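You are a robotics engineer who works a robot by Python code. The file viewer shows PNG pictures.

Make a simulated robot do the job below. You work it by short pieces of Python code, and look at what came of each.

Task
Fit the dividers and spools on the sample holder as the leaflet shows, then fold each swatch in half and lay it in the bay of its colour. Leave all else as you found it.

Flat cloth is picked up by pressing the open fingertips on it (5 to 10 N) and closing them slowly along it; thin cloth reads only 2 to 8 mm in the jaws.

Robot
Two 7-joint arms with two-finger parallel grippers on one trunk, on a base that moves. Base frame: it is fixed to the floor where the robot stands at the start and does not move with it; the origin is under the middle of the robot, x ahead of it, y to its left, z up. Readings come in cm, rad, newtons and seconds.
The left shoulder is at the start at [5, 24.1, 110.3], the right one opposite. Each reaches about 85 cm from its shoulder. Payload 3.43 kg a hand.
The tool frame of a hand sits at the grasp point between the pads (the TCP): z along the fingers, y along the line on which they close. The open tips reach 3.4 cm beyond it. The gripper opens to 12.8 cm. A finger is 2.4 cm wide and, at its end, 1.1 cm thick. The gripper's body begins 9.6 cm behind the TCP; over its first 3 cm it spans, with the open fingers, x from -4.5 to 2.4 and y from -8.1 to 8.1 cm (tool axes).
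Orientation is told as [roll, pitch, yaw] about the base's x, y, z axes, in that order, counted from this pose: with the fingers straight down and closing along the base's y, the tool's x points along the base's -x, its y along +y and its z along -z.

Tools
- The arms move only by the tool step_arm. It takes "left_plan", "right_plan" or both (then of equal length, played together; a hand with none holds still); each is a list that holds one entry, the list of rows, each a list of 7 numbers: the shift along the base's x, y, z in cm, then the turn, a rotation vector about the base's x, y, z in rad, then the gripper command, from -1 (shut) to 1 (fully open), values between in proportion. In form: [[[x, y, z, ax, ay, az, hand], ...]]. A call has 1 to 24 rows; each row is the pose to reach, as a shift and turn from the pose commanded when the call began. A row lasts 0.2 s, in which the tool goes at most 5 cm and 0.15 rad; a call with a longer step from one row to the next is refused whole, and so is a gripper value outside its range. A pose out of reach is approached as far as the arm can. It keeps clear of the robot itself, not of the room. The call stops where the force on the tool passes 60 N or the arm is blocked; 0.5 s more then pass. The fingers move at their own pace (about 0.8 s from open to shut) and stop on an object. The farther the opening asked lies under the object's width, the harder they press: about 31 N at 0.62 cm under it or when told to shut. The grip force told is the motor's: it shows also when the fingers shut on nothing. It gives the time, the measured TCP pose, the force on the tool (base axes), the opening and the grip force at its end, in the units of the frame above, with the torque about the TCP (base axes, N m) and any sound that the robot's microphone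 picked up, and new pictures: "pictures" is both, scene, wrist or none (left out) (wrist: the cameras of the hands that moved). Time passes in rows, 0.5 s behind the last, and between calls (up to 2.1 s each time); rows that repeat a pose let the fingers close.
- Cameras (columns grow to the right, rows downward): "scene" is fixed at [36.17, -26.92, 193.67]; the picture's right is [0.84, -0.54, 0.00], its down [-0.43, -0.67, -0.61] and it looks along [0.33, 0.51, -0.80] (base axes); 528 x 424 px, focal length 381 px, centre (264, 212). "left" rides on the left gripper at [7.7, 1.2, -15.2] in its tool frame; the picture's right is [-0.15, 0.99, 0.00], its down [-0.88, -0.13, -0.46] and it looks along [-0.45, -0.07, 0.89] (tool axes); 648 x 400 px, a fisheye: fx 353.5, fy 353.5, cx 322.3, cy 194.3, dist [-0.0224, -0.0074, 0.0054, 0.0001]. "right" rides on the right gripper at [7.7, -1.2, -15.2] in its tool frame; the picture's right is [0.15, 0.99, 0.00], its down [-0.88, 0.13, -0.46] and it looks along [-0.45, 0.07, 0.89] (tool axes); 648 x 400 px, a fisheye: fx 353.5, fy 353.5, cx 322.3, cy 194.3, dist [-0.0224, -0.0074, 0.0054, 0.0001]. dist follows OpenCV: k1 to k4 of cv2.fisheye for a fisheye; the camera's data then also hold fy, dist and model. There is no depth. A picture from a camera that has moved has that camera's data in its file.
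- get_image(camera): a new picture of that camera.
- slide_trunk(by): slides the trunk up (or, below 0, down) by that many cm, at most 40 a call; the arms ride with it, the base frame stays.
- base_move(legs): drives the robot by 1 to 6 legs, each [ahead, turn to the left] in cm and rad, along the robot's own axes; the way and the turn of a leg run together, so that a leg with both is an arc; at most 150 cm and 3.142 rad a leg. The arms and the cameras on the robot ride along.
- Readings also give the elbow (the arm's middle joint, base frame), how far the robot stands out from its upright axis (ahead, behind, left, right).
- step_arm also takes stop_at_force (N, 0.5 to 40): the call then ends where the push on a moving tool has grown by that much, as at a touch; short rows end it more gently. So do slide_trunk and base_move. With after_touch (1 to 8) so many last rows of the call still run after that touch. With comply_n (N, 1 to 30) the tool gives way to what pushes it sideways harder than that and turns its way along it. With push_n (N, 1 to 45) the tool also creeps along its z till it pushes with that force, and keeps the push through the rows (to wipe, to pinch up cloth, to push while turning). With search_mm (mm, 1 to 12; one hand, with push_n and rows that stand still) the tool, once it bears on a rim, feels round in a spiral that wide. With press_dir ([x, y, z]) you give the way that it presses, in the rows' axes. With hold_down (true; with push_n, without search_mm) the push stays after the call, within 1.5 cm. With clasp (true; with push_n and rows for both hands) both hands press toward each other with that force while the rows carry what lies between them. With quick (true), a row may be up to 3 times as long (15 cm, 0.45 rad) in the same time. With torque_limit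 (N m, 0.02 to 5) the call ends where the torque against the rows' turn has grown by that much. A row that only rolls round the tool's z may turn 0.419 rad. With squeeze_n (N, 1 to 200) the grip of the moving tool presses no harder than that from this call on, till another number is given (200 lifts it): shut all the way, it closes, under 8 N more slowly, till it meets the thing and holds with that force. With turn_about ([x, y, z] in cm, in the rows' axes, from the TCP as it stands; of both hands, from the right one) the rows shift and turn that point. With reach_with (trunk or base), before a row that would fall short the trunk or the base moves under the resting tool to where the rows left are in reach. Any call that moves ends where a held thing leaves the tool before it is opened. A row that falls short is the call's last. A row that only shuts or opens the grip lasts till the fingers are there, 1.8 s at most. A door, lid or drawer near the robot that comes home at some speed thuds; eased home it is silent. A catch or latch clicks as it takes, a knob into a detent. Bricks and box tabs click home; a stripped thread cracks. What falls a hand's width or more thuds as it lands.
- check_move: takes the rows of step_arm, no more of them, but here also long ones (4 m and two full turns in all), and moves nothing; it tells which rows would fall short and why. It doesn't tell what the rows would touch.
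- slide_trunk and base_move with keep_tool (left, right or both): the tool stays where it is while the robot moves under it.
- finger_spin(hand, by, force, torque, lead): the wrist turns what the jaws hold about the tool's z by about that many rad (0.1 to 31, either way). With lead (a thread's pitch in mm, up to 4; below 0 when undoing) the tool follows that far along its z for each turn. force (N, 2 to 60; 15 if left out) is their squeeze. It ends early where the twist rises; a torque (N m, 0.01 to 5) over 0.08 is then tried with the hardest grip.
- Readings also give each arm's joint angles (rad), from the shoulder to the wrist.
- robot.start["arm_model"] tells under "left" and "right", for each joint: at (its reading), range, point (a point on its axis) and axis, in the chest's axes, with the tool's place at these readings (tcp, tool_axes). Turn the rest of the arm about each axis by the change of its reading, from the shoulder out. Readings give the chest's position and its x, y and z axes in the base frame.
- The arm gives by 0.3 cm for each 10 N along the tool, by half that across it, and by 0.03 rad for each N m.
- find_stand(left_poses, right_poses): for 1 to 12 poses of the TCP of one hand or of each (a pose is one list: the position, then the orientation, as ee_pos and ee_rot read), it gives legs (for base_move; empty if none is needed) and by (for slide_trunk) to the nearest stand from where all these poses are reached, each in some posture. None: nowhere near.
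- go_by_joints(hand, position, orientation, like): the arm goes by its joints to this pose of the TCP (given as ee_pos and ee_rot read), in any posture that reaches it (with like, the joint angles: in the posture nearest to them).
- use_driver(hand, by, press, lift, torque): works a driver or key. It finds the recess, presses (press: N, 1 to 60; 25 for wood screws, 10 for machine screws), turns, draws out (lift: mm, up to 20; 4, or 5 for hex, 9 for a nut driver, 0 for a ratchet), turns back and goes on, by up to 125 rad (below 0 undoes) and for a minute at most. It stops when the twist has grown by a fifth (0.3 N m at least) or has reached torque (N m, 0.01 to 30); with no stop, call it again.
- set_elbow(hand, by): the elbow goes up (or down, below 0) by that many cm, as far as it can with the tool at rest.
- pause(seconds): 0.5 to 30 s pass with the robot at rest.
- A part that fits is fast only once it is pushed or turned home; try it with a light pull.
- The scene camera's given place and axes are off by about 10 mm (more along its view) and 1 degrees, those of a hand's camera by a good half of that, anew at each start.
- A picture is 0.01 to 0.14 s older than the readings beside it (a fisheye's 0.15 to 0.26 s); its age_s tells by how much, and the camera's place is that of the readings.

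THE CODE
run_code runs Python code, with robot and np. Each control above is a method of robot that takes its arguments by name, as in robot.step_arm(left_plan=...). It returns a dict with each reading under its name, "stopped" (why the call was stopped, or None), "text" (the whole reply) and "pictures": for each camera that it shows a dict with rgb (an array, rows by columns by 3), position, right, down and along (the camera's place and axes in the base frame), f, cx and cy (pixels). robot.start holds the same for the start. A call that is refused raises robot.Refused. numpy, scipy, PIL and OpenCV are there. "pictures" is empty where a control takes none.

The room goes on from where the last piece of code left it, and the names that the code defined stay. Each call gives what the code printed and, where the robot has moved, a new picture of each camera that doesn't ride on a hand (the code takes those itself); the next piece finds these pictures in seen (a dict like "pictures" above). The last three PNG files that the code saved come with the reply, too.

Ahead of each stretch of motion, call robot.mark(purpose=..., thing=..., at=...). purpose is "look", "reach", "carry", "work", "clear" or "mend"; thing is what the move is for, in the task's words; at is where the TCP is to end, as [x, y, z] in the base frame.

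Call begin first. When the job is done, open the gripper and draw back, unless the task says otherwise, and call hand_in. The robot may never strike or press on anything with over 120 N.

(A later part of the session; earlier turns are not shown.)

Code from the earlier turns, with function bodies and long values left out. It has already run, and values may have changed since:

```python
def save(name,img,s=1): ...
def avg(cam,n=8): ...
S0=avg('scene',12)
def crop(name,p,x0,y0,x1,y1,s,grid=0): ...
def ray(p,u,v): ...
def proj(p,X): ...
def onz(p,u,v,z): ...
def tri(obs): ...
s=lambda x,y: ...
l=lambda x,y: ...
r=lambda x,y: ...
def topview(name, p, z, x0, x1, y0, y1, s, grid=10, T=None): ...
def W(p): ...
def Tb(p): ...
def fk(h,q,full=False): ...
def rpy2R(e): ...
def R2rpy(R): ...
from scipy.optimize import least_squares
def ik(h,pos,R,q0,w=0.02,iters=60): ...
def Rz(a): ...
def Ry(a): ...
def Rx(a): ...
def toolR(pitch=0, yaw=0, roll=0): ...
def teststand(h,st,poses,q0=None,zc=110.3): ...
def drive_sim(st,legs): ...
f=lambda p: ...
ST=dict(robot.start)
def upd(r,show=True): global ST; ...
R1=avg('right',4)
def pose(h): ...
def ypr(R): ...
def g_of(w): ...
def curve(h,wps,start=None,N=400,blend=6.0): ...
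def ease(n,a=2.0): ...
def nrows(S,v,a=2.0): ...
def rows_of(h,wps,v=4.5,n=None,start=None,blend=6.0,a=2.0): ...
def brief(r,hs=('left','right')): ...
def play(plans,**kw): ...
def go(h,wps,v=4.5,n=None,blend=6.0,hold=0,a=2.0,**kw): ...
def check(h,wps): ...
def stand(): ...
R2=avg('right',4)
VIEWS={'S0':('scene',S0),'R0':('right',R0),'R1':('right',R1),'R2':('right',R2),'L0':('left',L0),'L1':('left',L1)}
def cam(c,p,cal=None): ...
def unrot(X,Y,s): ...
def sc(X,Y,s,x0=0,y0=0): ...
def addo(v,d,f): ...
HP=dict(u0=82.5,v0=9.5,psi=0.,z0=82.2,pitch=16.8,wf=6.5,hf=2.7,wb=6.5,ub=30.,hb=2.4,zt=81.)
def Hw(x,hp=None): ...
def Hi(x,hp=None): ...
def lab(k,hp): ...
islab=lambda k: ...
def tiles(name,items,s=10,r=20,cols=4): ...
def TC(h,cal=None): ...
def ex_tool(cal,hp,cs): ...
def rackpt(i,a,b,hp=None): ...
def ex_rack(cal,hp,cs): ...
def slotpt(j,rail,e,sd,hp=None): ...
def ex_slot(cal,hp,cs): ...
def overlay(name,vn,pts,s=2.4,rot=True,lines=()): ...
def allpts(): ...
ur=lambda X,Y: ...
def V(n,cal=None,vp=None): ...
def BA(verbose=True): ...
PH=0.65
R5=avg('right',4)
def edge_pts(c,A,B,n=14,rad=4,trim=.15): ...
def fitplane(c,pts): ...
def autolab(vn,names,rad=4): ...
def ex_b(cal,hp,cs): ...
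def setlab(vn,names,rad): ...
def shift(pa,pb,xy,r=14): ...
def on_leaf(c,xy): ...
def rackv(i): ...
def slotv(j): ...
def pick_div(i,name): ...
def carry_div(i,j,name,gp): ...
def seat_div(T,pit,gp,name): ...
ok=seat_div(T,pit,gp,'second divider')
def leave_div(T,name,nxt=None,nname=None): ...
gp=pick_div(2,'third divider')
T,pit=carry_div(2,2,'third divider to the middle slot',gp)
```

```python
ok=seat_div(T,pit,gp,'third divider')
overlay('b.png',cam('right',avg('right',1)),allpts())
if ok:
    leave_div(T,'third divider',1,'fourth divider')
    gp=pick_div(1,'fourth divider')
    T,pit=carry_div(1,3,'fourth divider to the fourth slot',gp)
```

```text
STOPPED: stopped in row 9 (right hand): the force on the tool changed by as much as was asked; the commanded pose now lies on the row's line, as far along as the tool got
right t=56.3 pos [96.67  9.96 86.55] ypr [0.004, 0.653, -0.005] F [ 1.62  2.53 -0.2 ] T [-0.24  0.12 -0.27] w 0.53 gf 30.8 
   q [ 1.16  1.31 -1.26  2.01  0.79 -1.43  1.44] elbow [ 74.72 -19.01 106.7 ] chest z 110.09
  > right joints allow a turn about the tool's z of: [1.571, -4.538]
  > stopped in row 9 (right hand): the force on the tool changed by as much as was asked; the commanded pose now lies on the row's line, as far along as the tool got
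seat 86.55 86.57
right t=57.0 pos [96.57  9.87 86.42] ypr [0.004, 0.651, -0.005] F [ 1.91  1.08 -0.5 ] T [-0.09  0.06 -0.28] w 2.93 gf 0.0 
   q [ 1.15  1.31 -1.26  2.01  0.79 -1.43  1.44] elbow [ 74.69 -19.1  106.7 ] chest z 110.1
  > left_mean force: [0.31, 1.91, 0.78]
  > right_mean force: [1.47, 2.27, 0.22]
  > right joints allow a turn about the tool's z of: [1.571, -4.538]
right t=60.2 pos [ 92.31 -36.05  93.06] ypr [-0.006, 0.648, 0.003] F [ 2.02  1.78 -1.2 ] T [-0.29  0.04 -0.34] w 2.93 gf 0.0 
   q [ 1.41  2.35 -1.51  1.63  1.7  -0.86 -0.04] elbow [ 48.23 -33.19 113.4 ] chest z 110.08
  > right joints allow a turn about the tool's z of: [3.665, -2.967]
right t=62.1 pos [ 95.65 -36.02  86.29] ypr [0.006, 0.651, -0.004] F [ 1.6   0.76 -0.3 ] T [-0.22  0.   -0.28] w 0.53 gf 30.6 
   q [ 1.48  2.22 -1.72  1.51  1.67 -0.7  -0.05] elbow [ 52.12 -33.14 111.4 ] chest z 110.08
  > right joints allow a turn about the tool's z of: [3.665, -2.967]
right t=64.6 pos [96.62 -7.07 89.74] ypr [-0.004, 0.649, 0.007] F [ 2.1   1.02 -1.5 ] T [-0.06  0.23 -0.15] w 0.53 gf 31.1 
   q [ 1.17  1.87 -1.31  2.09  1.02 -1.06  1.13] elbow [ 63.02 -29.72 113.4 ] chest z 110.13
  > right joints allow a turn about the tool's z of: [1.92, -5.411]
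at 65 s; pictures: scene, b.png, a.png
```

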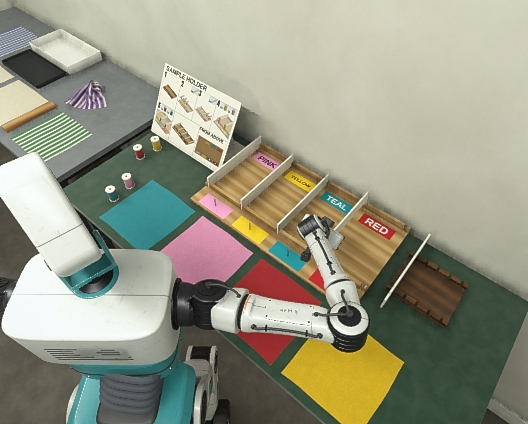

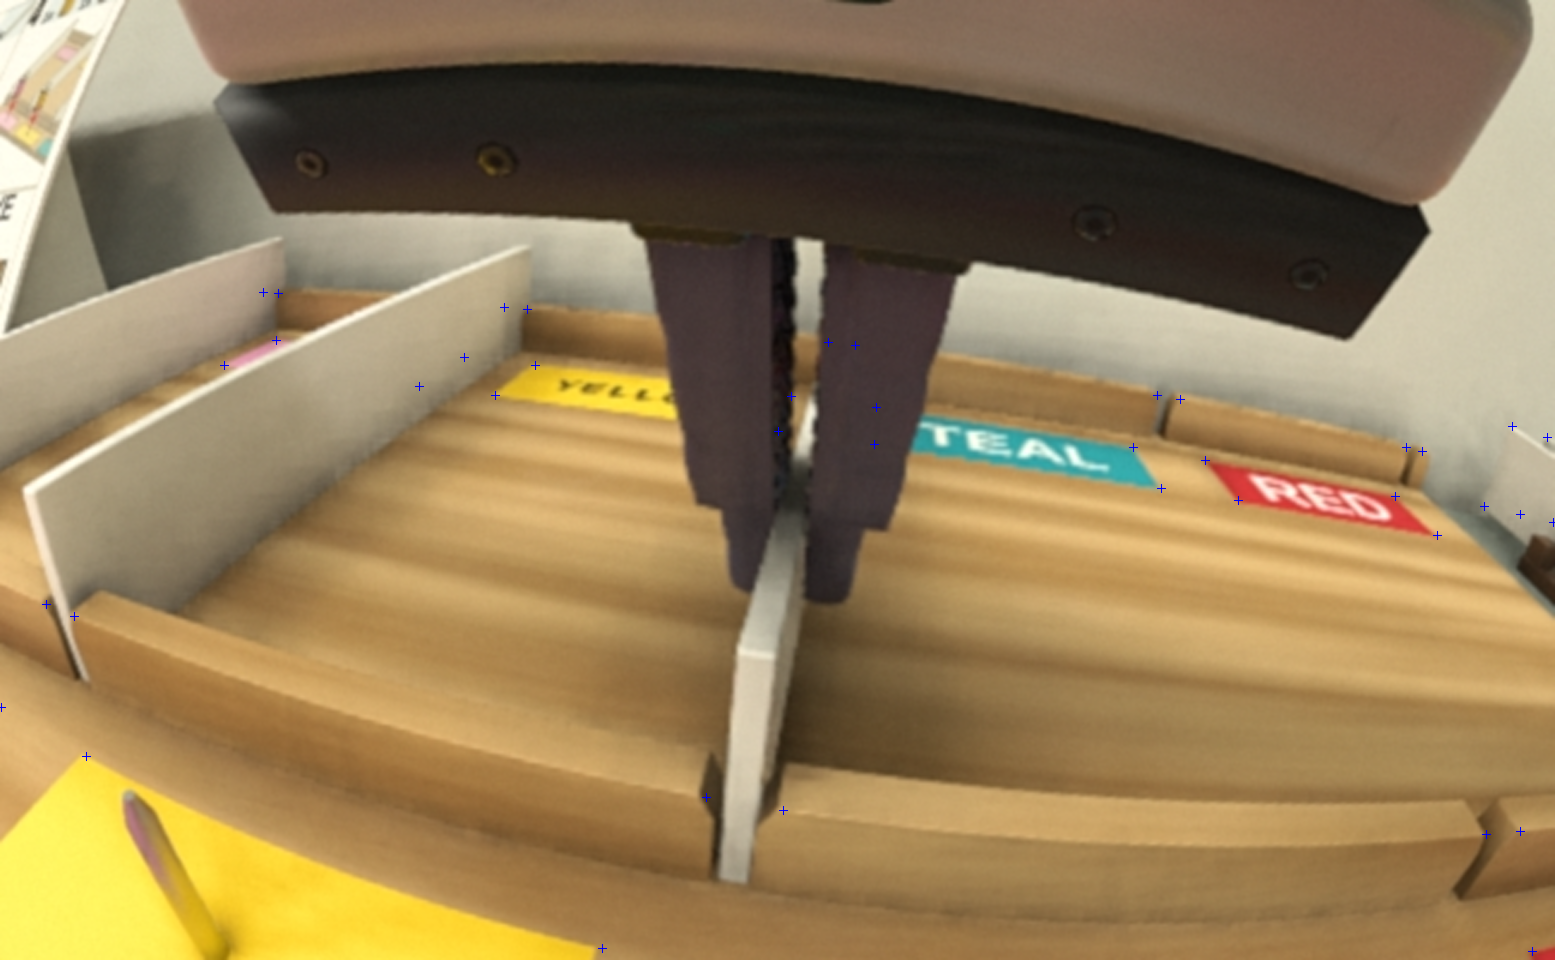

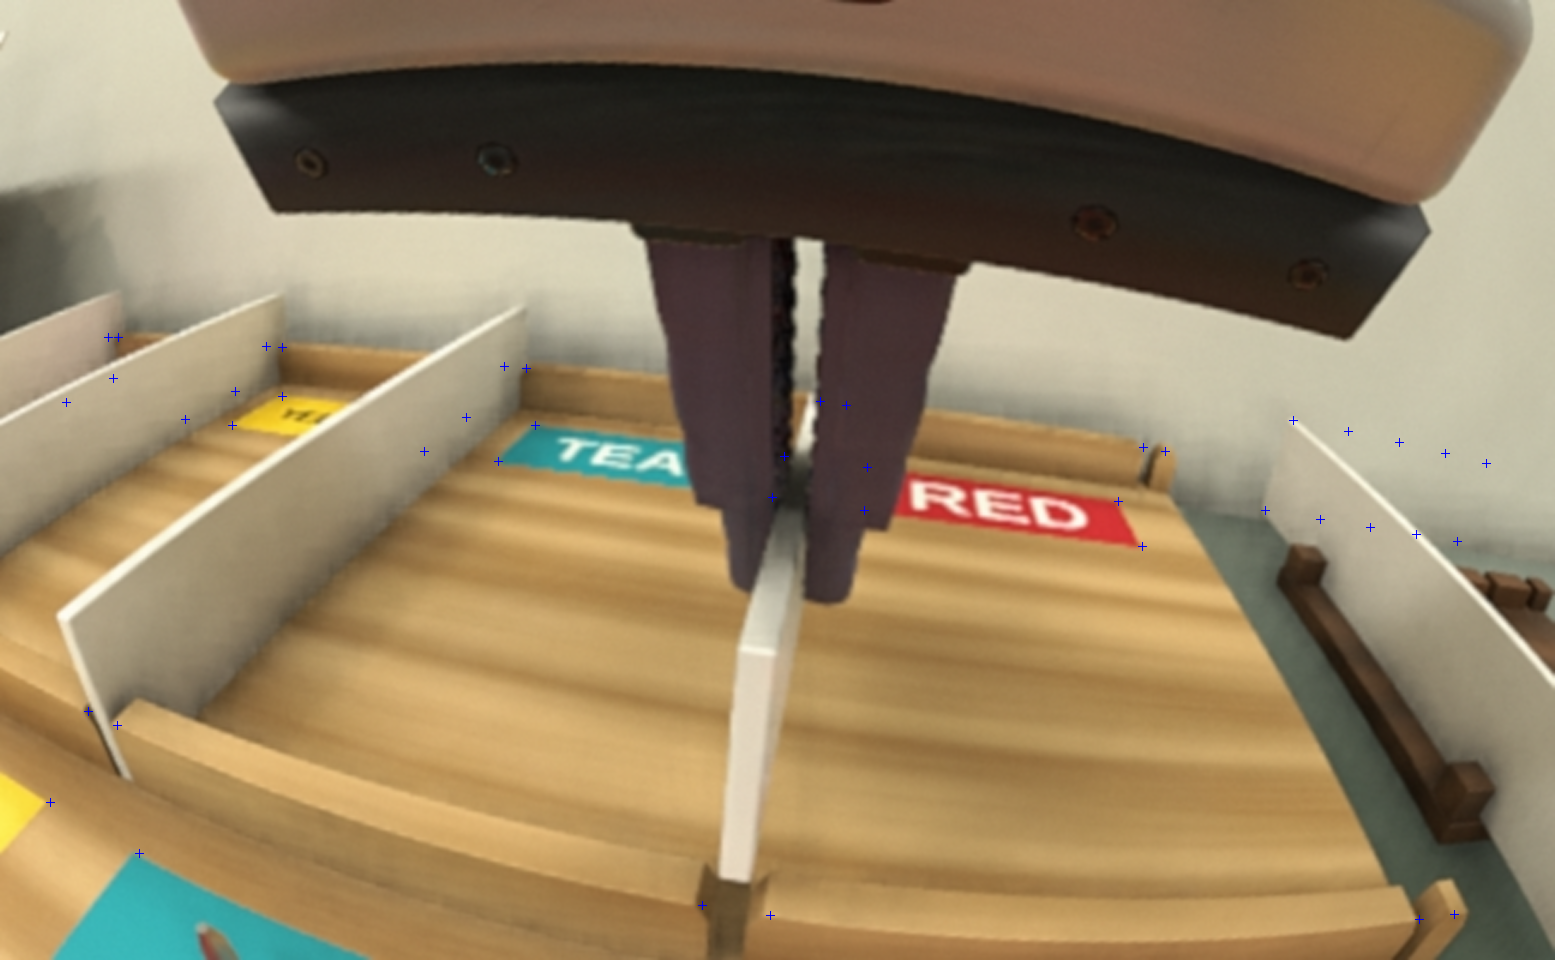

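```python
ok=seat_div(T,pit,gp,'fourth divider')
Rpin=avg('right',2); overlay('b.png',cam('right',Rpin),allpts())
if ok:
    leave_div(T,'fourth divider',0,'fifth divider')
    gp=pick_div(0,'fifth divider')
    pit=ypr(gp[1])[1]; T=np.array([96.58+gp[0][0]-95.58,slotv(4),89.8])
    robot.mark(purpose='carry',thing='fifth divider to the rightmost slot',at=[float(v) for v in W(T-[0,0,3.3])])
    rw=rows_of('right',[([95.6,rackv(0),91.0],toolR(pit),None),(T+[0,-1.5,0.7],toolR(pit),None),(T,toolR(pit),None)],v=2.8,blend=[2,1.5]); rw+=[rw[-1]]
    r_=play({'right':rw}); overlay('a.png',cam('right',avg('right',1)),allpts())
```

```text
STOPPED: stopped in row 9 (right hand): the force on the tool changed by as much as was asked; the commanded pose now lies on the row's line, as far along as the tool got
right t=67.0 pos [96.7  -7.07 86.48] ypr [0.003, 0.654, 0.0] F [0.68 3.87 2.7 ] T [-0.35  0.09 -0.24] w 0.53 gf 31.4 
   q [ 1.12  1.84 -1.38  2.08  0.92 -0.98  1.22] elbow [ 63.77 -29.33 113.2 ] chest z 110.12
  > right joints allow a turn about the tool's z of: [1.745, -5.934]
  > stopped in row 9 (right hand): the force on the tool changed by as much as was asked; the commanded pose now lies on the row's line, as far along as the tool got
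seat 86.48 86.51
right t=68.2 pos [96.7  -7.09 86.47] ypr [0.003, 0.654, -0.002] F [ 1.49  1.42 -0.2 ] T [-0.33 -0.04 -0.21] w 2.93 gf 0.2 
   q [ 1.12  1.84 -1.38  2.08  0.92 -0.98  1.22] elbow [ 63.77 -29.33 113.3 ] chest z 110.13
  > left_mean force: [0.44, 1.07, 0.02]
  > right_mean force: [1.15, 2.47, -0.05]
  > right joints allow a turn about the tool's z of: [1.745, -5.934]
right t=70.5 pos [ 92.31 -32.21  92.97] ypr [-0.003, 0.647, 0.0] F [ 1.39  3.13 -1.3 ] T [-0.22 -0.01 -0.55] w 2.93 gf 0.1 
   q [ 1.34  2.36 -1.49  1.76  1.64 -0.81  0.13] elbow [ 48.19 -32.97 115.  ] chest z 110.07
  > right joints allow a turn about the tool's z of: [3.665, -3.142]
right t=72.6 pos [ 95.57 -32.04  86.23] ypr [0.006, 0.648, -0.002] F [ 1.51  1.83 -1.6 ] T [-0.13 -0.13 -0.28] w 0.53 gf 31.8 
   q [ 1.37  2.21 -1.69  1.65  1.58 -0.64  0.15] elbow [ 52.4  -32.91 113.3 ] chest z 110.08
  > right joints allow a turn about the tool's z of: [2.793, -3.142]
right t=74.4 pos [ 96.53 -24.11  89.79] ypr [-0.006, 0.649, 0.005] F [ 1.62  1.17 -1.2 ] T [-0.21  0.   -0.31] w 0.53 gf 31.2 
   q [ 1.28  2.17 -1.51  1.84  1.37 -0.76  0.52] elbow [ 54.1 -32.5 114.8] chest z 110.11
  > right joints allow a turn about the tool's z of: [2.618, -3.491]
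at 74 s; pictures: scene, b.png, a.png
```

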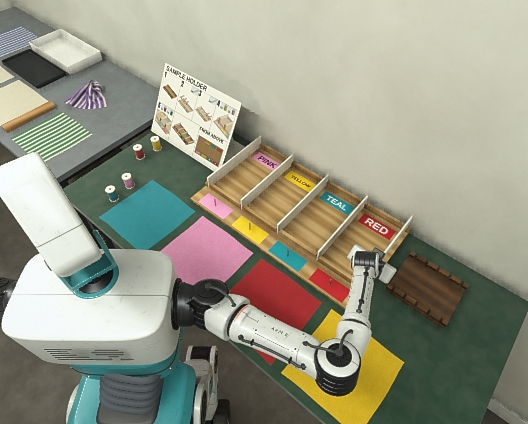

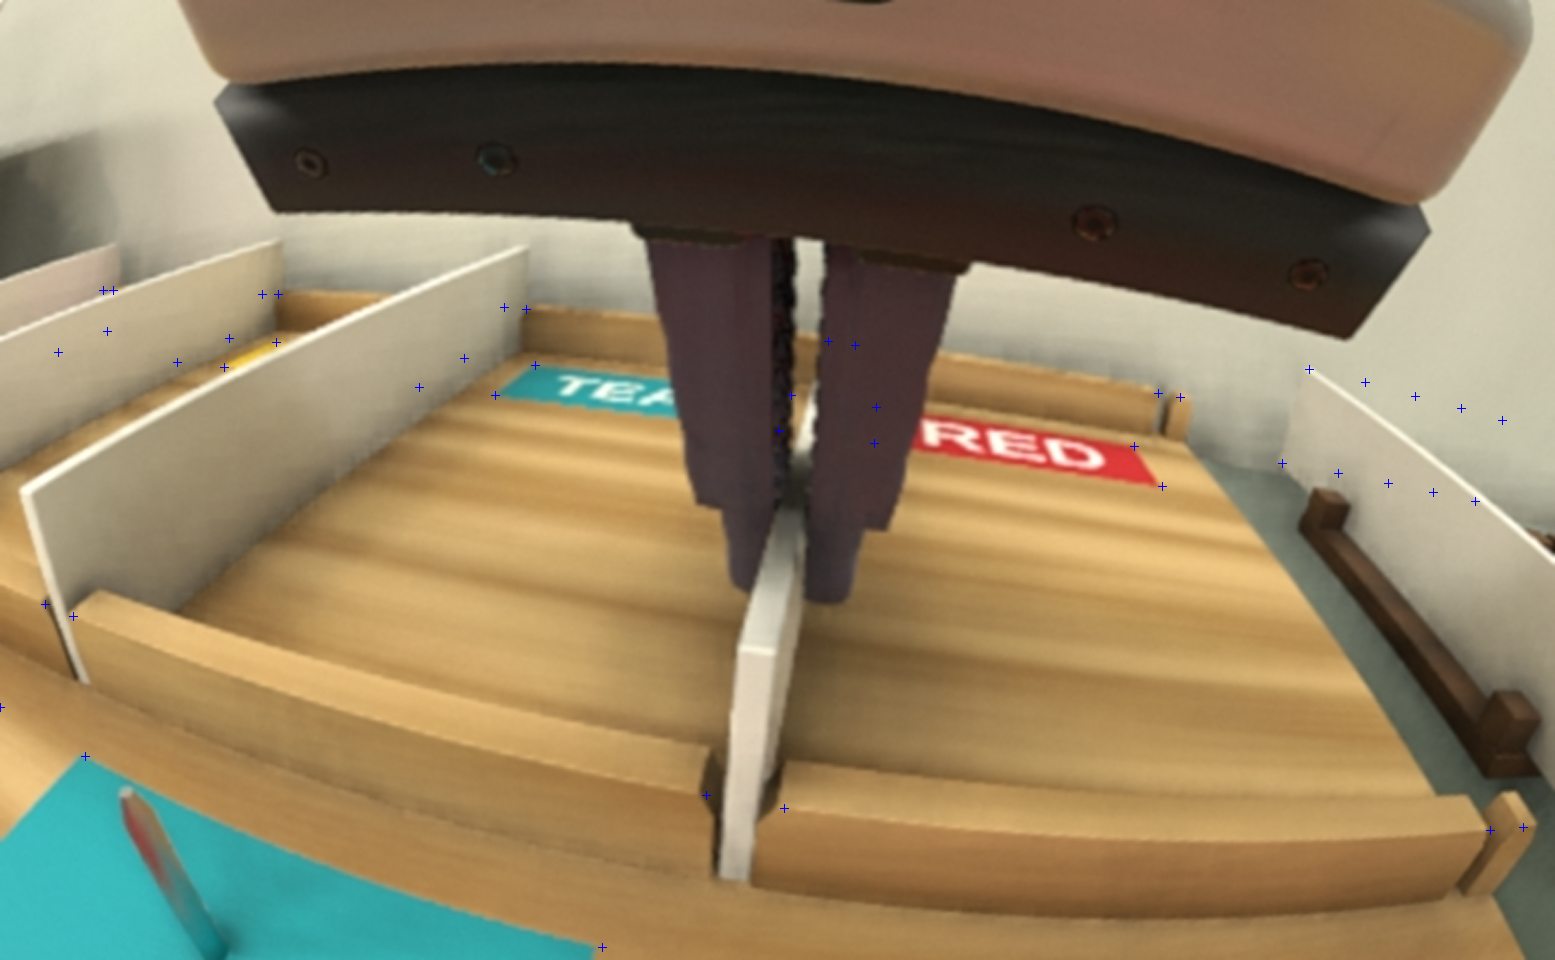

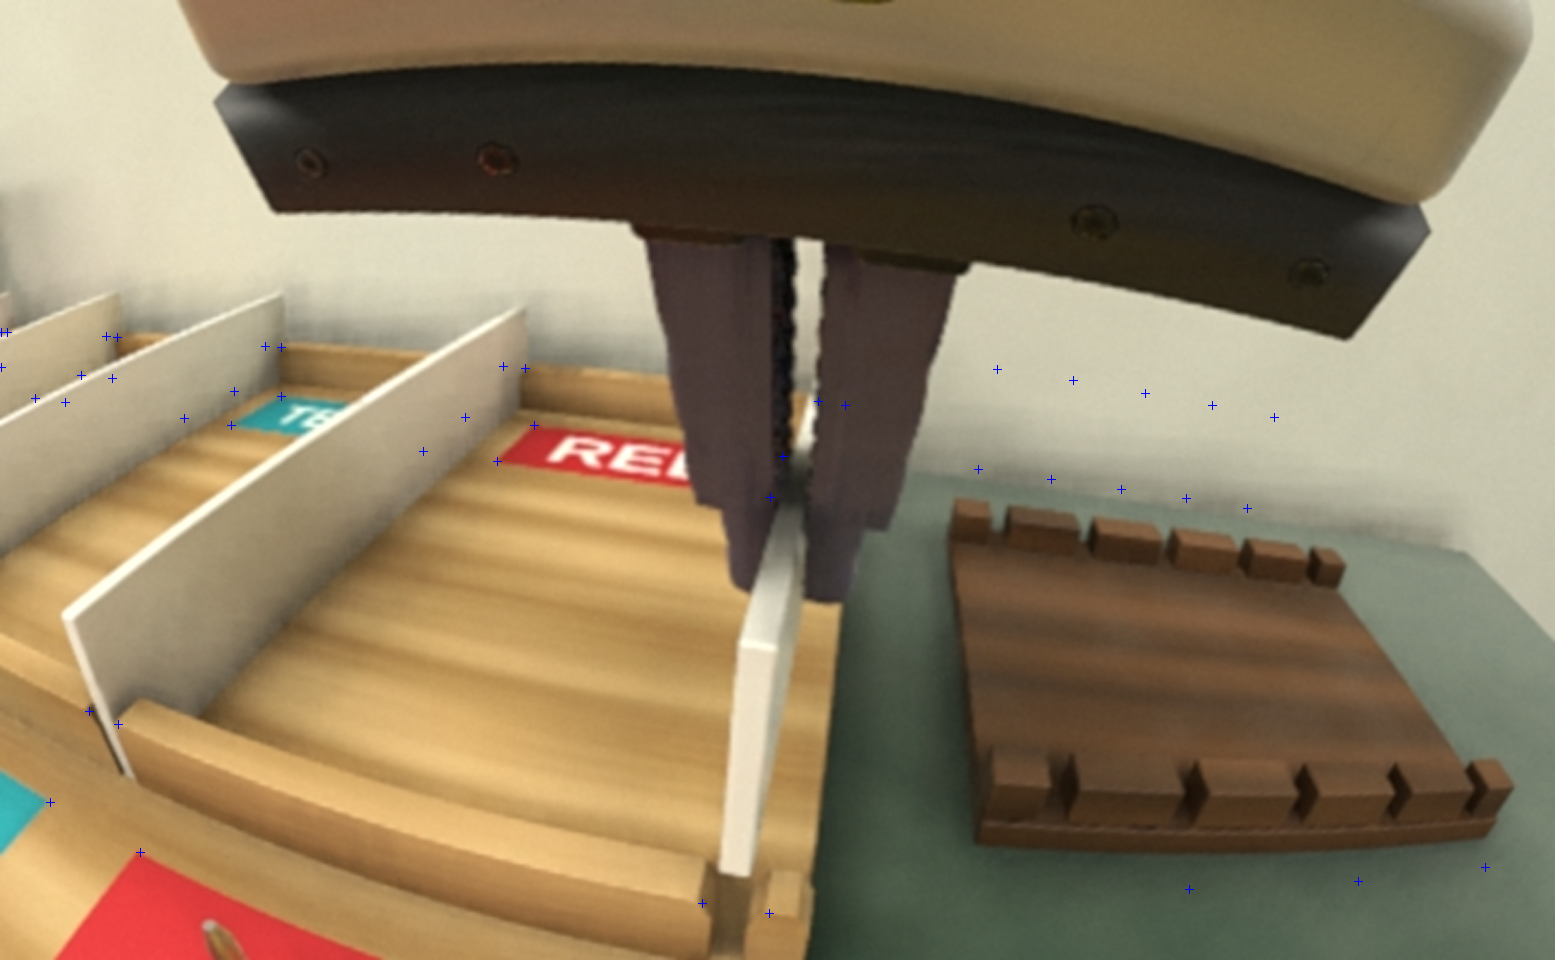

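```python
ok=seat_div(T,pit,gp,'fifth divider')
Rp2=avg('right',2); overlay('b.png',cam('right',Rp2),allpts())
if ok: leave_div(T,'fifth divider')
crop('a.png',S0,95,125,175,210,12,10)
tiles('c.png',[(R2,ur(690,820)),(R2,ur(340,720)),(R2,ur(120,630)),(Rpin,ur(140,810)),(R1,(222,36)),(R1,(331,148)),(R1,(417,242)),(R1,(597,277)),(R1,(565,302)),(R5,ur(30,585))],s=8,r=22,cols=4)
```

```text
STOPPED: stopped in row 10 (right hand): the force on the tool changed by as much as was asked; the commanded pose now lies on the row's line, as far along as the tool got
right t=77.0 pos [ 96.63 -24.05  86.42] ypr [0.001, 0.656, -0.002] F [1.54 1.93 0.8 ] T [-0.   -0.24 -0.28] w 0.53 gf 30.8 
   q [ 1.26  2.14 -1.61  1.84  1.29 -0.65  0.59] elbow [ 54.98 -32.35 114.6 ] chest z 110.09
  > right joints allow a turn about the tool's z of: [2.618, -6.283]
  > stopped in row 10 (right hand): the force on the tool changed by as much as was asked; the commanded pose now lies on the row's line, as far along as the tool got
seat 86.42 86.45
right t=77.9 pos [ 96.57 -24.13  86.36] ypr [0.004, 0.649, -0.009] F [ 2.06  1.24 -1.8 ] T [-0.06 -0.03 -0.27] w 2.93 gf 0.2 
   q [ 1.26  2.14 -1.6   1.84  1.29 -0.66  0.59] elbow [ 54.98 -32.35 114.6 ] chest z 110.11
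  > left_mean force: [-0.05, -0.62, -0.74]
  > right_mean force: [1.21, 2.41, -0.01]
  > right joints allow a turn about the tool's z of: [2.618, -6.283]
at 78 s; pictures: scene, b.png, a.png, c.png
```

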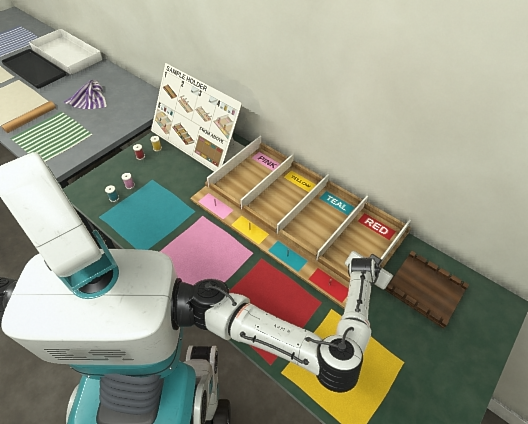

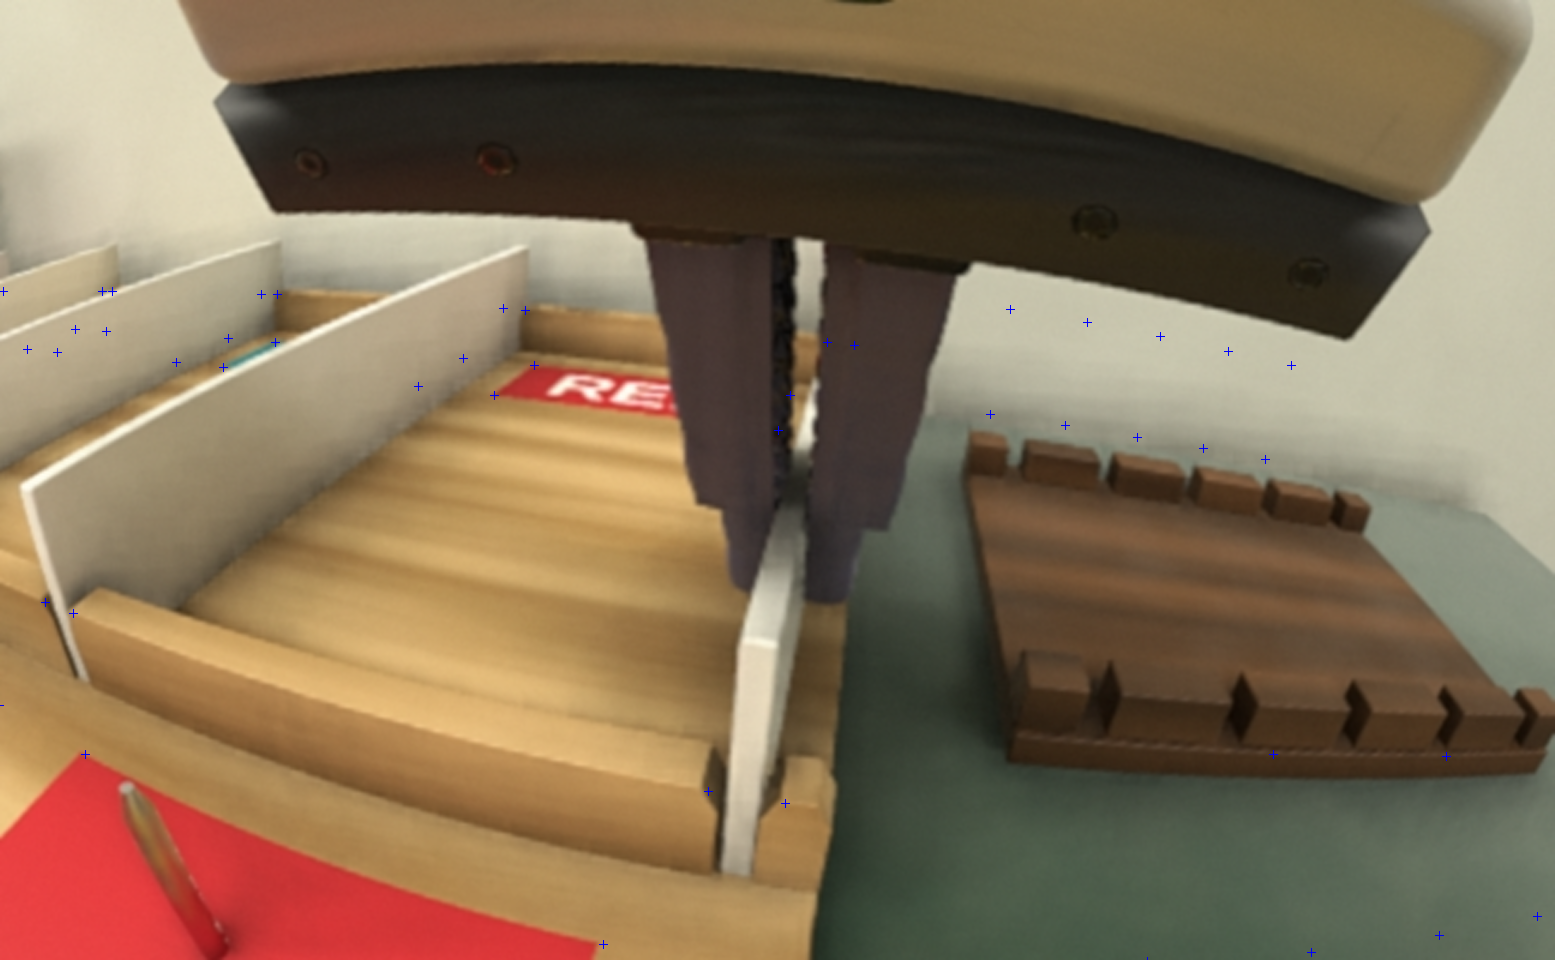

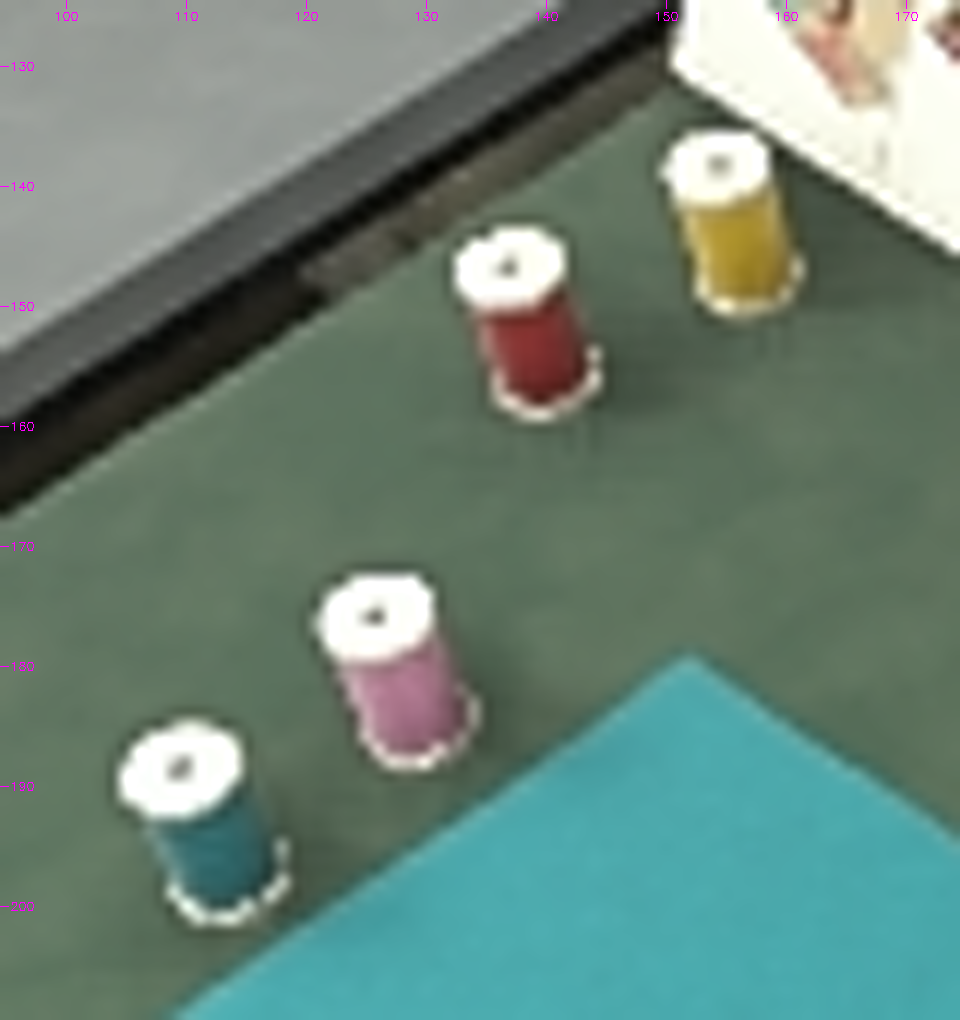

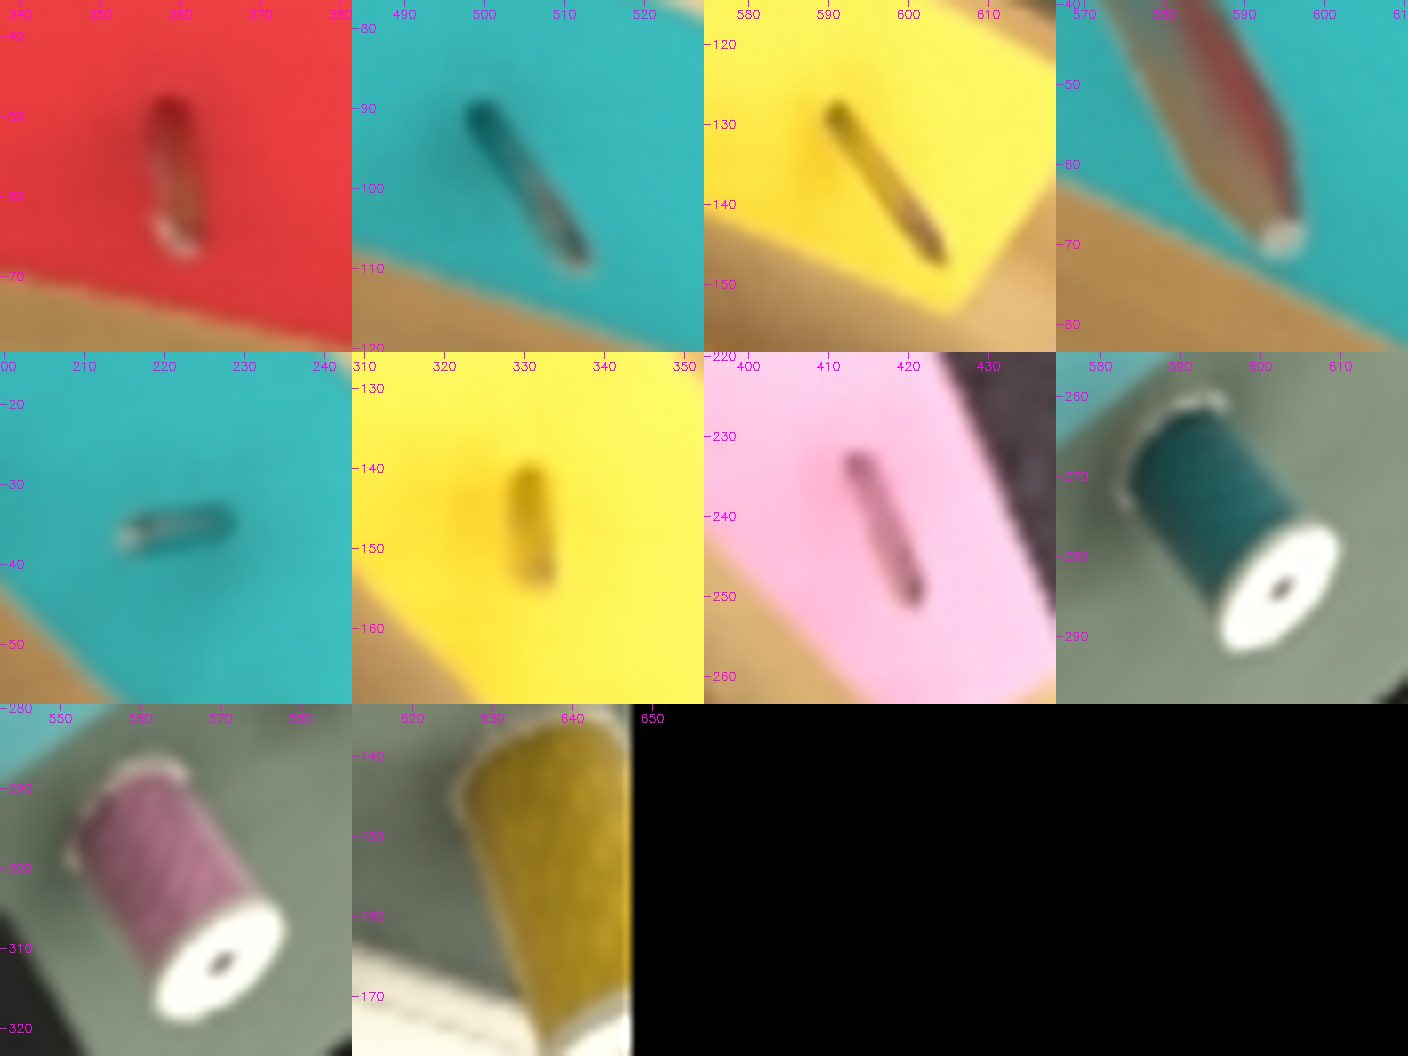

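```python
print('teal pin tip',tri([(cam('right',Rpin),594.8,69.6),(V('R2'),512.3,109.7),(V('R1'),215.2,37.2)]))
print('red pin tip',tri([(cam('right',Rp2),*ur(127,789)),(V('R2'),360.5,66.8)]))
print('yellow pin tip',tri([(V('R2'),604.3,147.3),(V('R1'),331.5,154.3)]))
for v,xy in (('R2',(358.7,49.8)),('R2',(499.7,91)),('R2',(591,128.8)),('R1',(226.8,34.8)),('R1',(330.5,141.8)),('R1',(413.6,233.6))): print('base',onz(V(v),*xy,81.2))
print([Hw([0,(1.5-i)*HP['pitch'],0]) for i in range(4)])
sp=dict(yellow=(718,164),red=(508,267),pink=(375,615),teal=(180,768))
sp={k:sc(*v,12,95,125) for k,v in sp.items()}
print('teal',tri([(V('S0'),*sp['teal']),(V('R1'),602.6,284)]));print('pink',tri([(V('S0'),*sp['pink']),(V('R1'),570.2,311.9)]))
for k in sp: print(k,onz(V('S0'),*sp[k],85.5))
_=topview('a.png',V('S0'),80.05,45,125,-60,95,9)
```

```text
teal pin tip (array([85.69,  1.43, 85.29]), [0.07, 0.08, 0.06])
red pin tip (array([ 85.64, -15.63,  85.39]), [0.04, 0.04])
yellow pin tip (array([85.68, 18.36, 85.24]), [0.0, 0.0])
base [ 85.71 -15.62  81.2 ]
base [85.71  1.4  81.2 ]
base [85.69 18.45 81.2 ]
base [85.66  1.43 81.2 ]
base [85.74 18.36 81.2 ]
base [85.83 35.34 81.2 ]
[array([85.71, 35.42, 81.17]), array([85.71, 18.41, 81.17]), array([85.72,  1.4 , 81.17]), array([ 85.72, -15.61,  81.17])]
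teal (array([64.04, 68.54, 85.27]), [0.05, 0.05])
pink (array([72.04, 69.25, 85.26]), [0.02, 0.02])
yellow [93.1  77.37 85.5 ]
red [85.05 78.75 85.5 ]
pink [71.95 69.04 85.5 ]
teal [64.   68.38 85.5 ]
at 78 s; pictures: a.png
```

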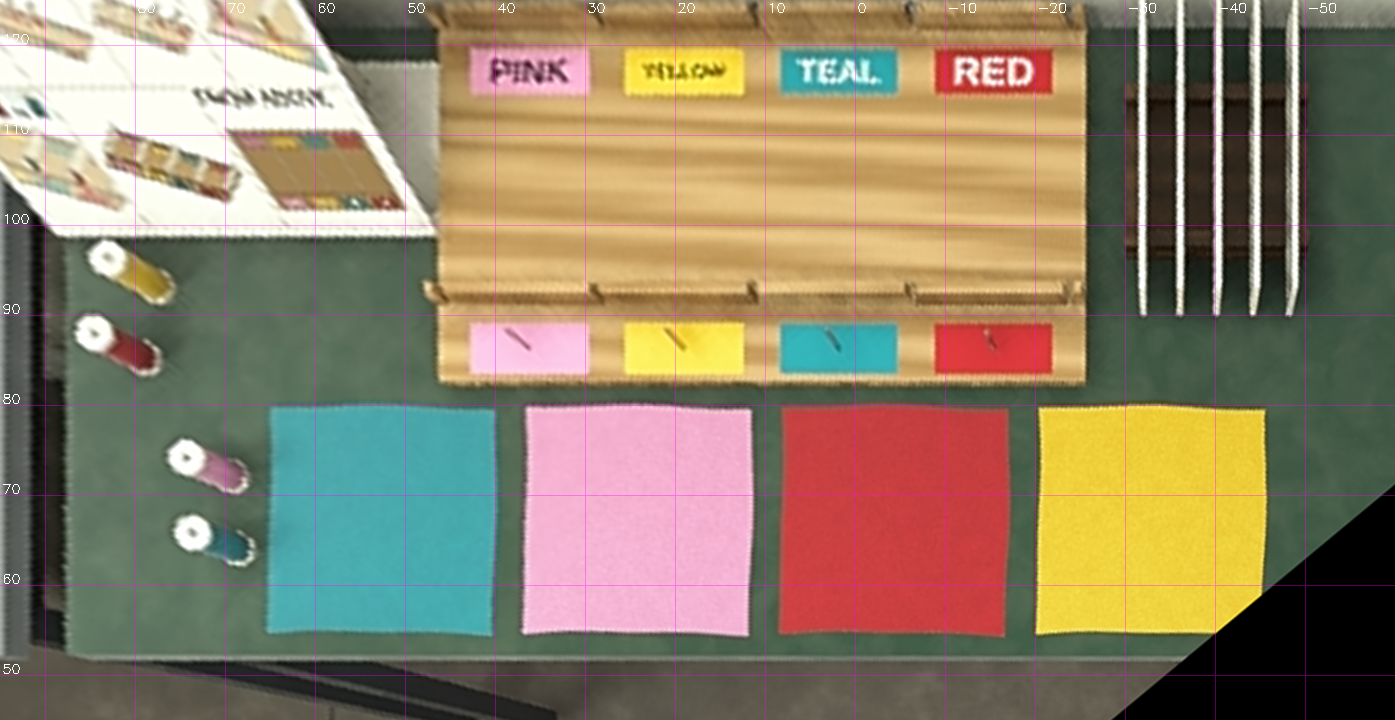

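```python
S4=avg('scene',4)
crop('a.png',S4,0,230,260,424,5,20)
cS=cam('scene',S4); st=stand(); print(st)
def torob(X): return Rz(-st[2])@(np.array(X)-[st[0],st[1],0])
for nm,xy in dict(skirtFR=(190,366),skirtR=(194,385),skirtR2=(193,420),chestFR=(172,262),waist=(180,350),knee=(215,348),hipR=(208,410)).items():
    print(nm,[torob(onz(cS,*xy,z)) for z in (115,100,88,82,76,66,45)])
L2=avg('left',2);crop('b.png',L2,0,0,200,260,4,20)
```

```text
(np.float64(29.55106107175236), np.float64(13.129116098715944), 0.688)
skirtFR [array([-10.17, -22.23, 115.  ]), array([ -5.87, -19.54, 100.  ]), array([ -2.43, -17.38,  88.  ]), array([ -0.71, -16.3 ,  82.  ]), array([  1.01, -15.22,  76.  ]), array([  3.88, -13.43,  66.  ]), array([ 9.9 , -9.65, 45.  ])]
skirtR [array([-13.63, -23.42, 115.  ]), array([-10.  , -20.95, 100.  ]), array([ -7.1 , -18.98,  88.  ]), array([ -5.65, -17.99,  82.  ]), array([ -4.2 , -17.01,  76.  ]), array([ -1.78, -15.37,  66.  ]), array([  3.29, -11.92,  45.  ])]
skirtR2 [array([-19.52, -23.93, 115.  ]), array([-17.04, -21.56, 100.  ]), array([-15.06, -19.67,  88.  ]), array([-14.07, -18.73,  82.  ]), array([-13.08, -17.78,  76.  ]), array([-11.42, -16.2 ,  66.  ]), array([ -7.95, -12.89,  45.  ])]
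chestFR [array([ 13.12, -15.17, 115.  ]), array([ 21.95, -11.1 , 100.  ]), array([29.02, -7.84, 88.  ]), array([32.55, -6.21, 82.  ]), array([36.08, -4.58, 76.  ]), array([41.97, -1.87, 66.  ]), array([54.34,  3.83, 45.  ])]
waist [array([ -7.1 , -19.85, 115.  ]), array([ -2.2, -16.7, 100. ]), array([  1.72, -14.17,  88.  ]), array([  3.68, -12.91,  82.  ]), array([  5.64, -11.64,  76.  ]), array([ 8.9 , -9.54, 66.  ]), array([15.76, -5.12, 45.  ])]
knee [array([ -6.66, -26.81, 115.  ]), array([ -1.67, -25.  , 100.  ]), array([  2.32, -23.56,  88.  ]), array([  4.31, -22.84,  82.  ]), array([  6.31, -22.12,  76.  ]), array([  9.63, -20.92,  66.  ]), array([ 16.61, -18.39,  45.  ])]
hipR [array([-17.89, -26.47, 115.  ]), array([-15.09, -24.6 , 100.  ]), array([-12.85, -23.1 ,  88.  ]), array([-11.73, -22.35,  82.  ]), array([-10.61, -21.61,  76.  ]), array([ -8.74, -20.36,  66.  ]), array([ -4.83, -17.74,  45.  ])]
at 78 s; pictures: a.png, b.png
```

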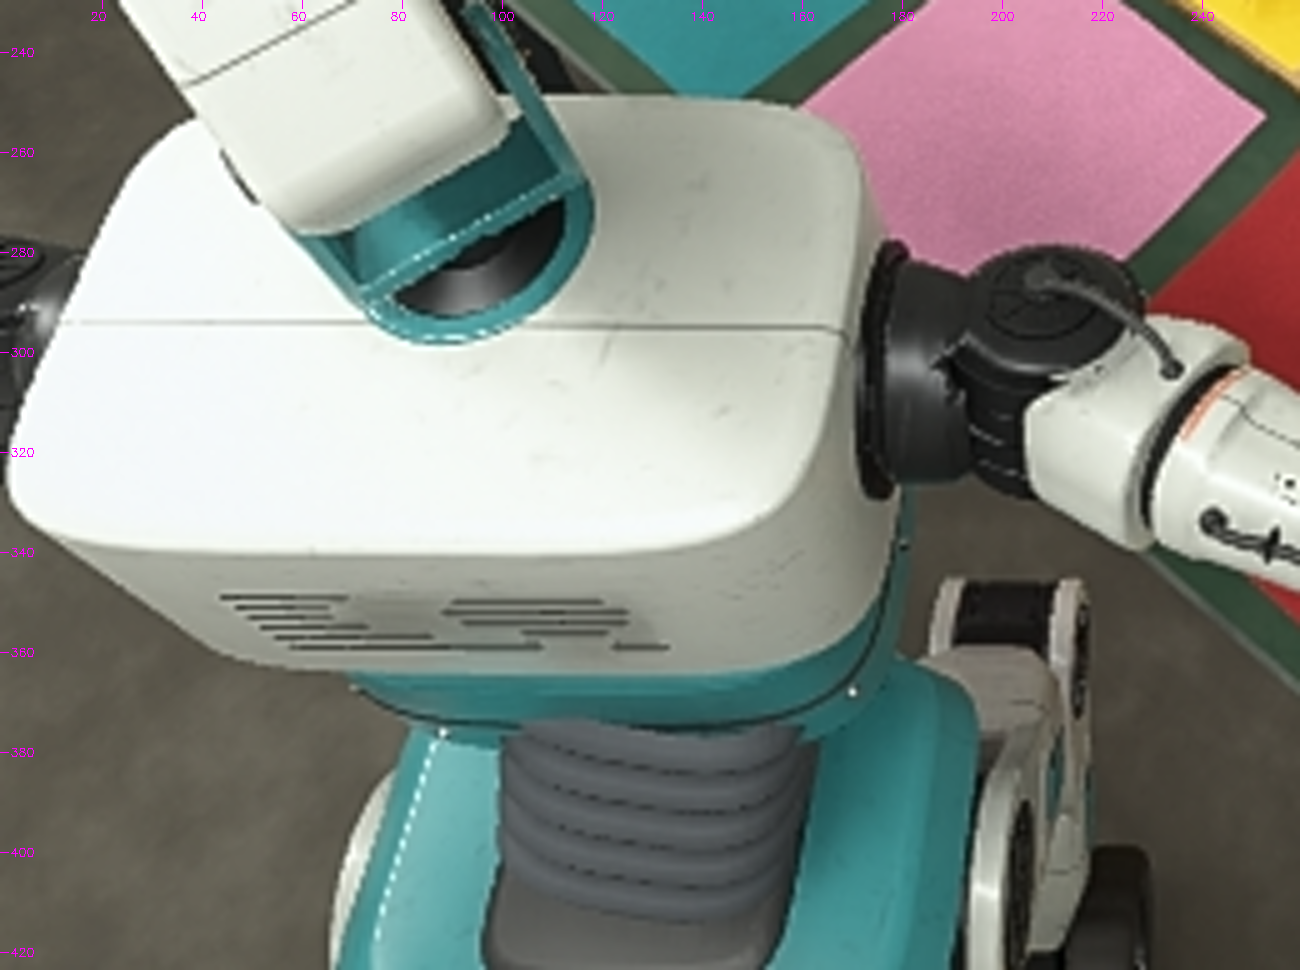

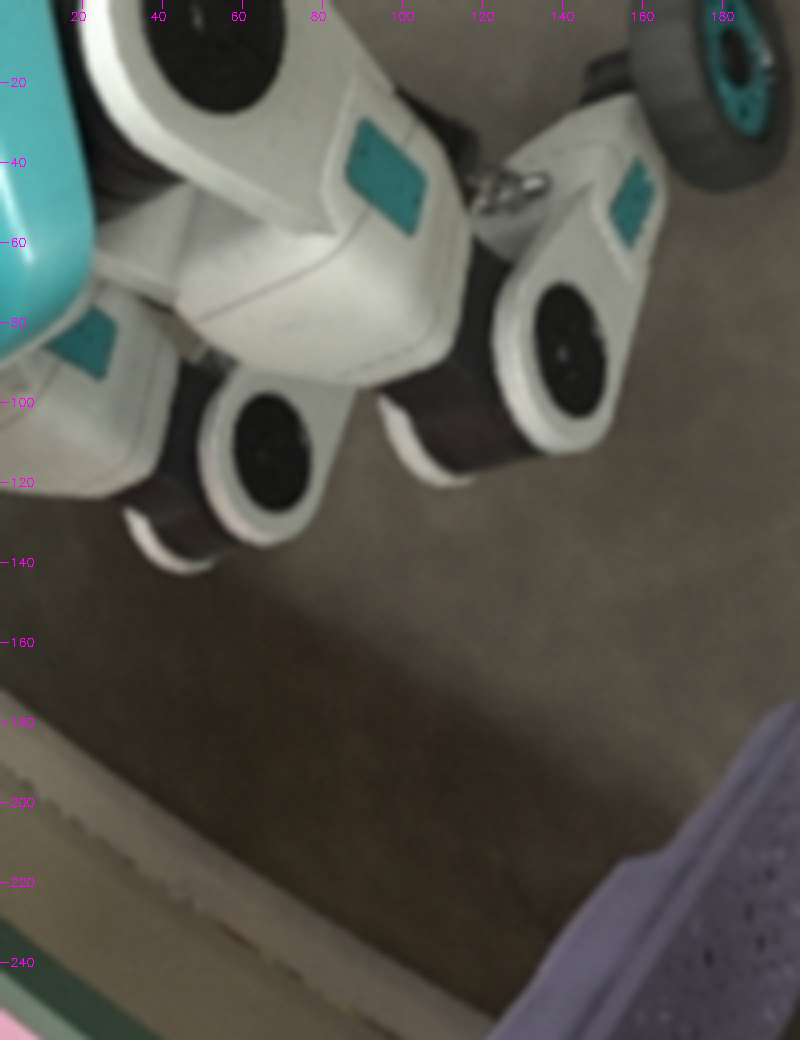

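```python
PARK=np.array([68,-29,100.])
robot.mark(purpose='clear',thing='fifth divider',at=[float(v) for v in W(PARK)])
wps=[([92.5,-24.1,95],toolR(PH),g_of(2.9)),(PARK,toolR(0.55,1.0),g_of(11))]
check('right',wps)
r_=go('right',wps,v=4.6,blend=[5])
st=stand()
tgt=np.array([39.5,10.8,-0.25])
f=lambda p:np.r_[(drive_sim(st,[(p[0],p[1]),(p[2],p[3])])-tgt)*[1,1,30],0.3*p[0]]
p=least_squares(f,[0,-.9,10,0]).x; legs=[[float(p[0]),float(p[1])],[float(p[2]),float(p[3])]];print(legs)
legs[0][0]=0.0
robot.mark(purpose='reach',thing='spools',at=[float(v) for v in W([71,64,100])])
r_=upd(robot.base_move(legs=legs,keep_tool='right'),False);brief(r_);print(stand())
L3=avg('left',3);VIEWS['L3']=('left',L3);R12=avg('right',2)
pins=[Hw([0,(1.5-i)*HP['pitch'],4.08]) for i in range(4)]
SP=dict(yellow=np.array([93.2,77.6,85.25]),red=np.array([85.15,78.95,85.25]),pink=np.array([72.04,69.25,85.25]),teal=np.array([64.04,68.54,85.25]))
overlay('a.png','L3',list(SP.values())+pins+[lab(r+str(i)+a+b,HP) for r in'fb' for i in range(4) for a in'NF' for b in 'LR']);overlay('b.png',cam('right',R12),pins)
```

```text
right hand would fall short: row 2 (row 2: joint 2, 6 at its end (1 is at the shoulder); short by 5.0 cm and 0.192 rad; another posture of the arm reaches the last pose; with reach_with the robot looks for a place from which the rows are in reach)
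right t=80.2 pos [ 72.77 -28.07  99.18] ypr [0.819, 0.574, -0.012] F [ 2.78  0.18 -1.9 ] T [ 0.11 -0.03 -0.12] w 9.59 gf 0.0 
   q [ 2.12  2.56 -1.13  1.89  1.78 -2.   -0.73] elbow [ 43.77 -30.34  97.6 ] chest z 110.03
  > right hand out of reach, approached as far as the arm can: row 9 (row 9: joint 2, 6 at its end (1 is at the shoulder); short by 0.7 cm and 0.017 rad)
  > right joints allow a turn about the tool's z of: [3.665, -2.269]
[[0.0, -0.8997464090571219], [10.20787568996613, -0.0382535909428781]]
STOPPED: stopped in leg 2: the robot was blocked (the scanner: something stands in the base's way); the commanded pose is now the measured one
left t=92.1 pos [ 67.96  66.11 100.24] ypr [-0.233, -0.004, 0.002] F [1.58 0.03 0.1 ] T [0.15 0.21 0.  ] w 12.8 gf 0.2 
   q [ 0.99  2.29 -0.96  1.82  1.96 -1.62 -0.34] elbow [ 38.52  61.02 121.5 ] chest z 110.1
right t=92.1 pos [ 72.7  -28.11  99.11] ypr [0.818, 0.571, -0.009] F [ 0.69 -1.16 -0.5 ] T [-0.02 -0.02  0.14] w 9.59 gf 0.1 
   q [ 2.05  1.43 -1.8   1.96  2.   -1.27 -0.53] elbow [ 35.3  -44.15 112.6 ] chest z 110.1
  > stops so far: 1
  > stopped in leg 2: the robot was blocked (the scanner: something stands in the base's way); the commanded pose is now the measured one
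(np.float64(37.39002351695718), np.float64(11.397190066037727), -0.237)
at 92 s; pictures: scene, a.png, b.png
```

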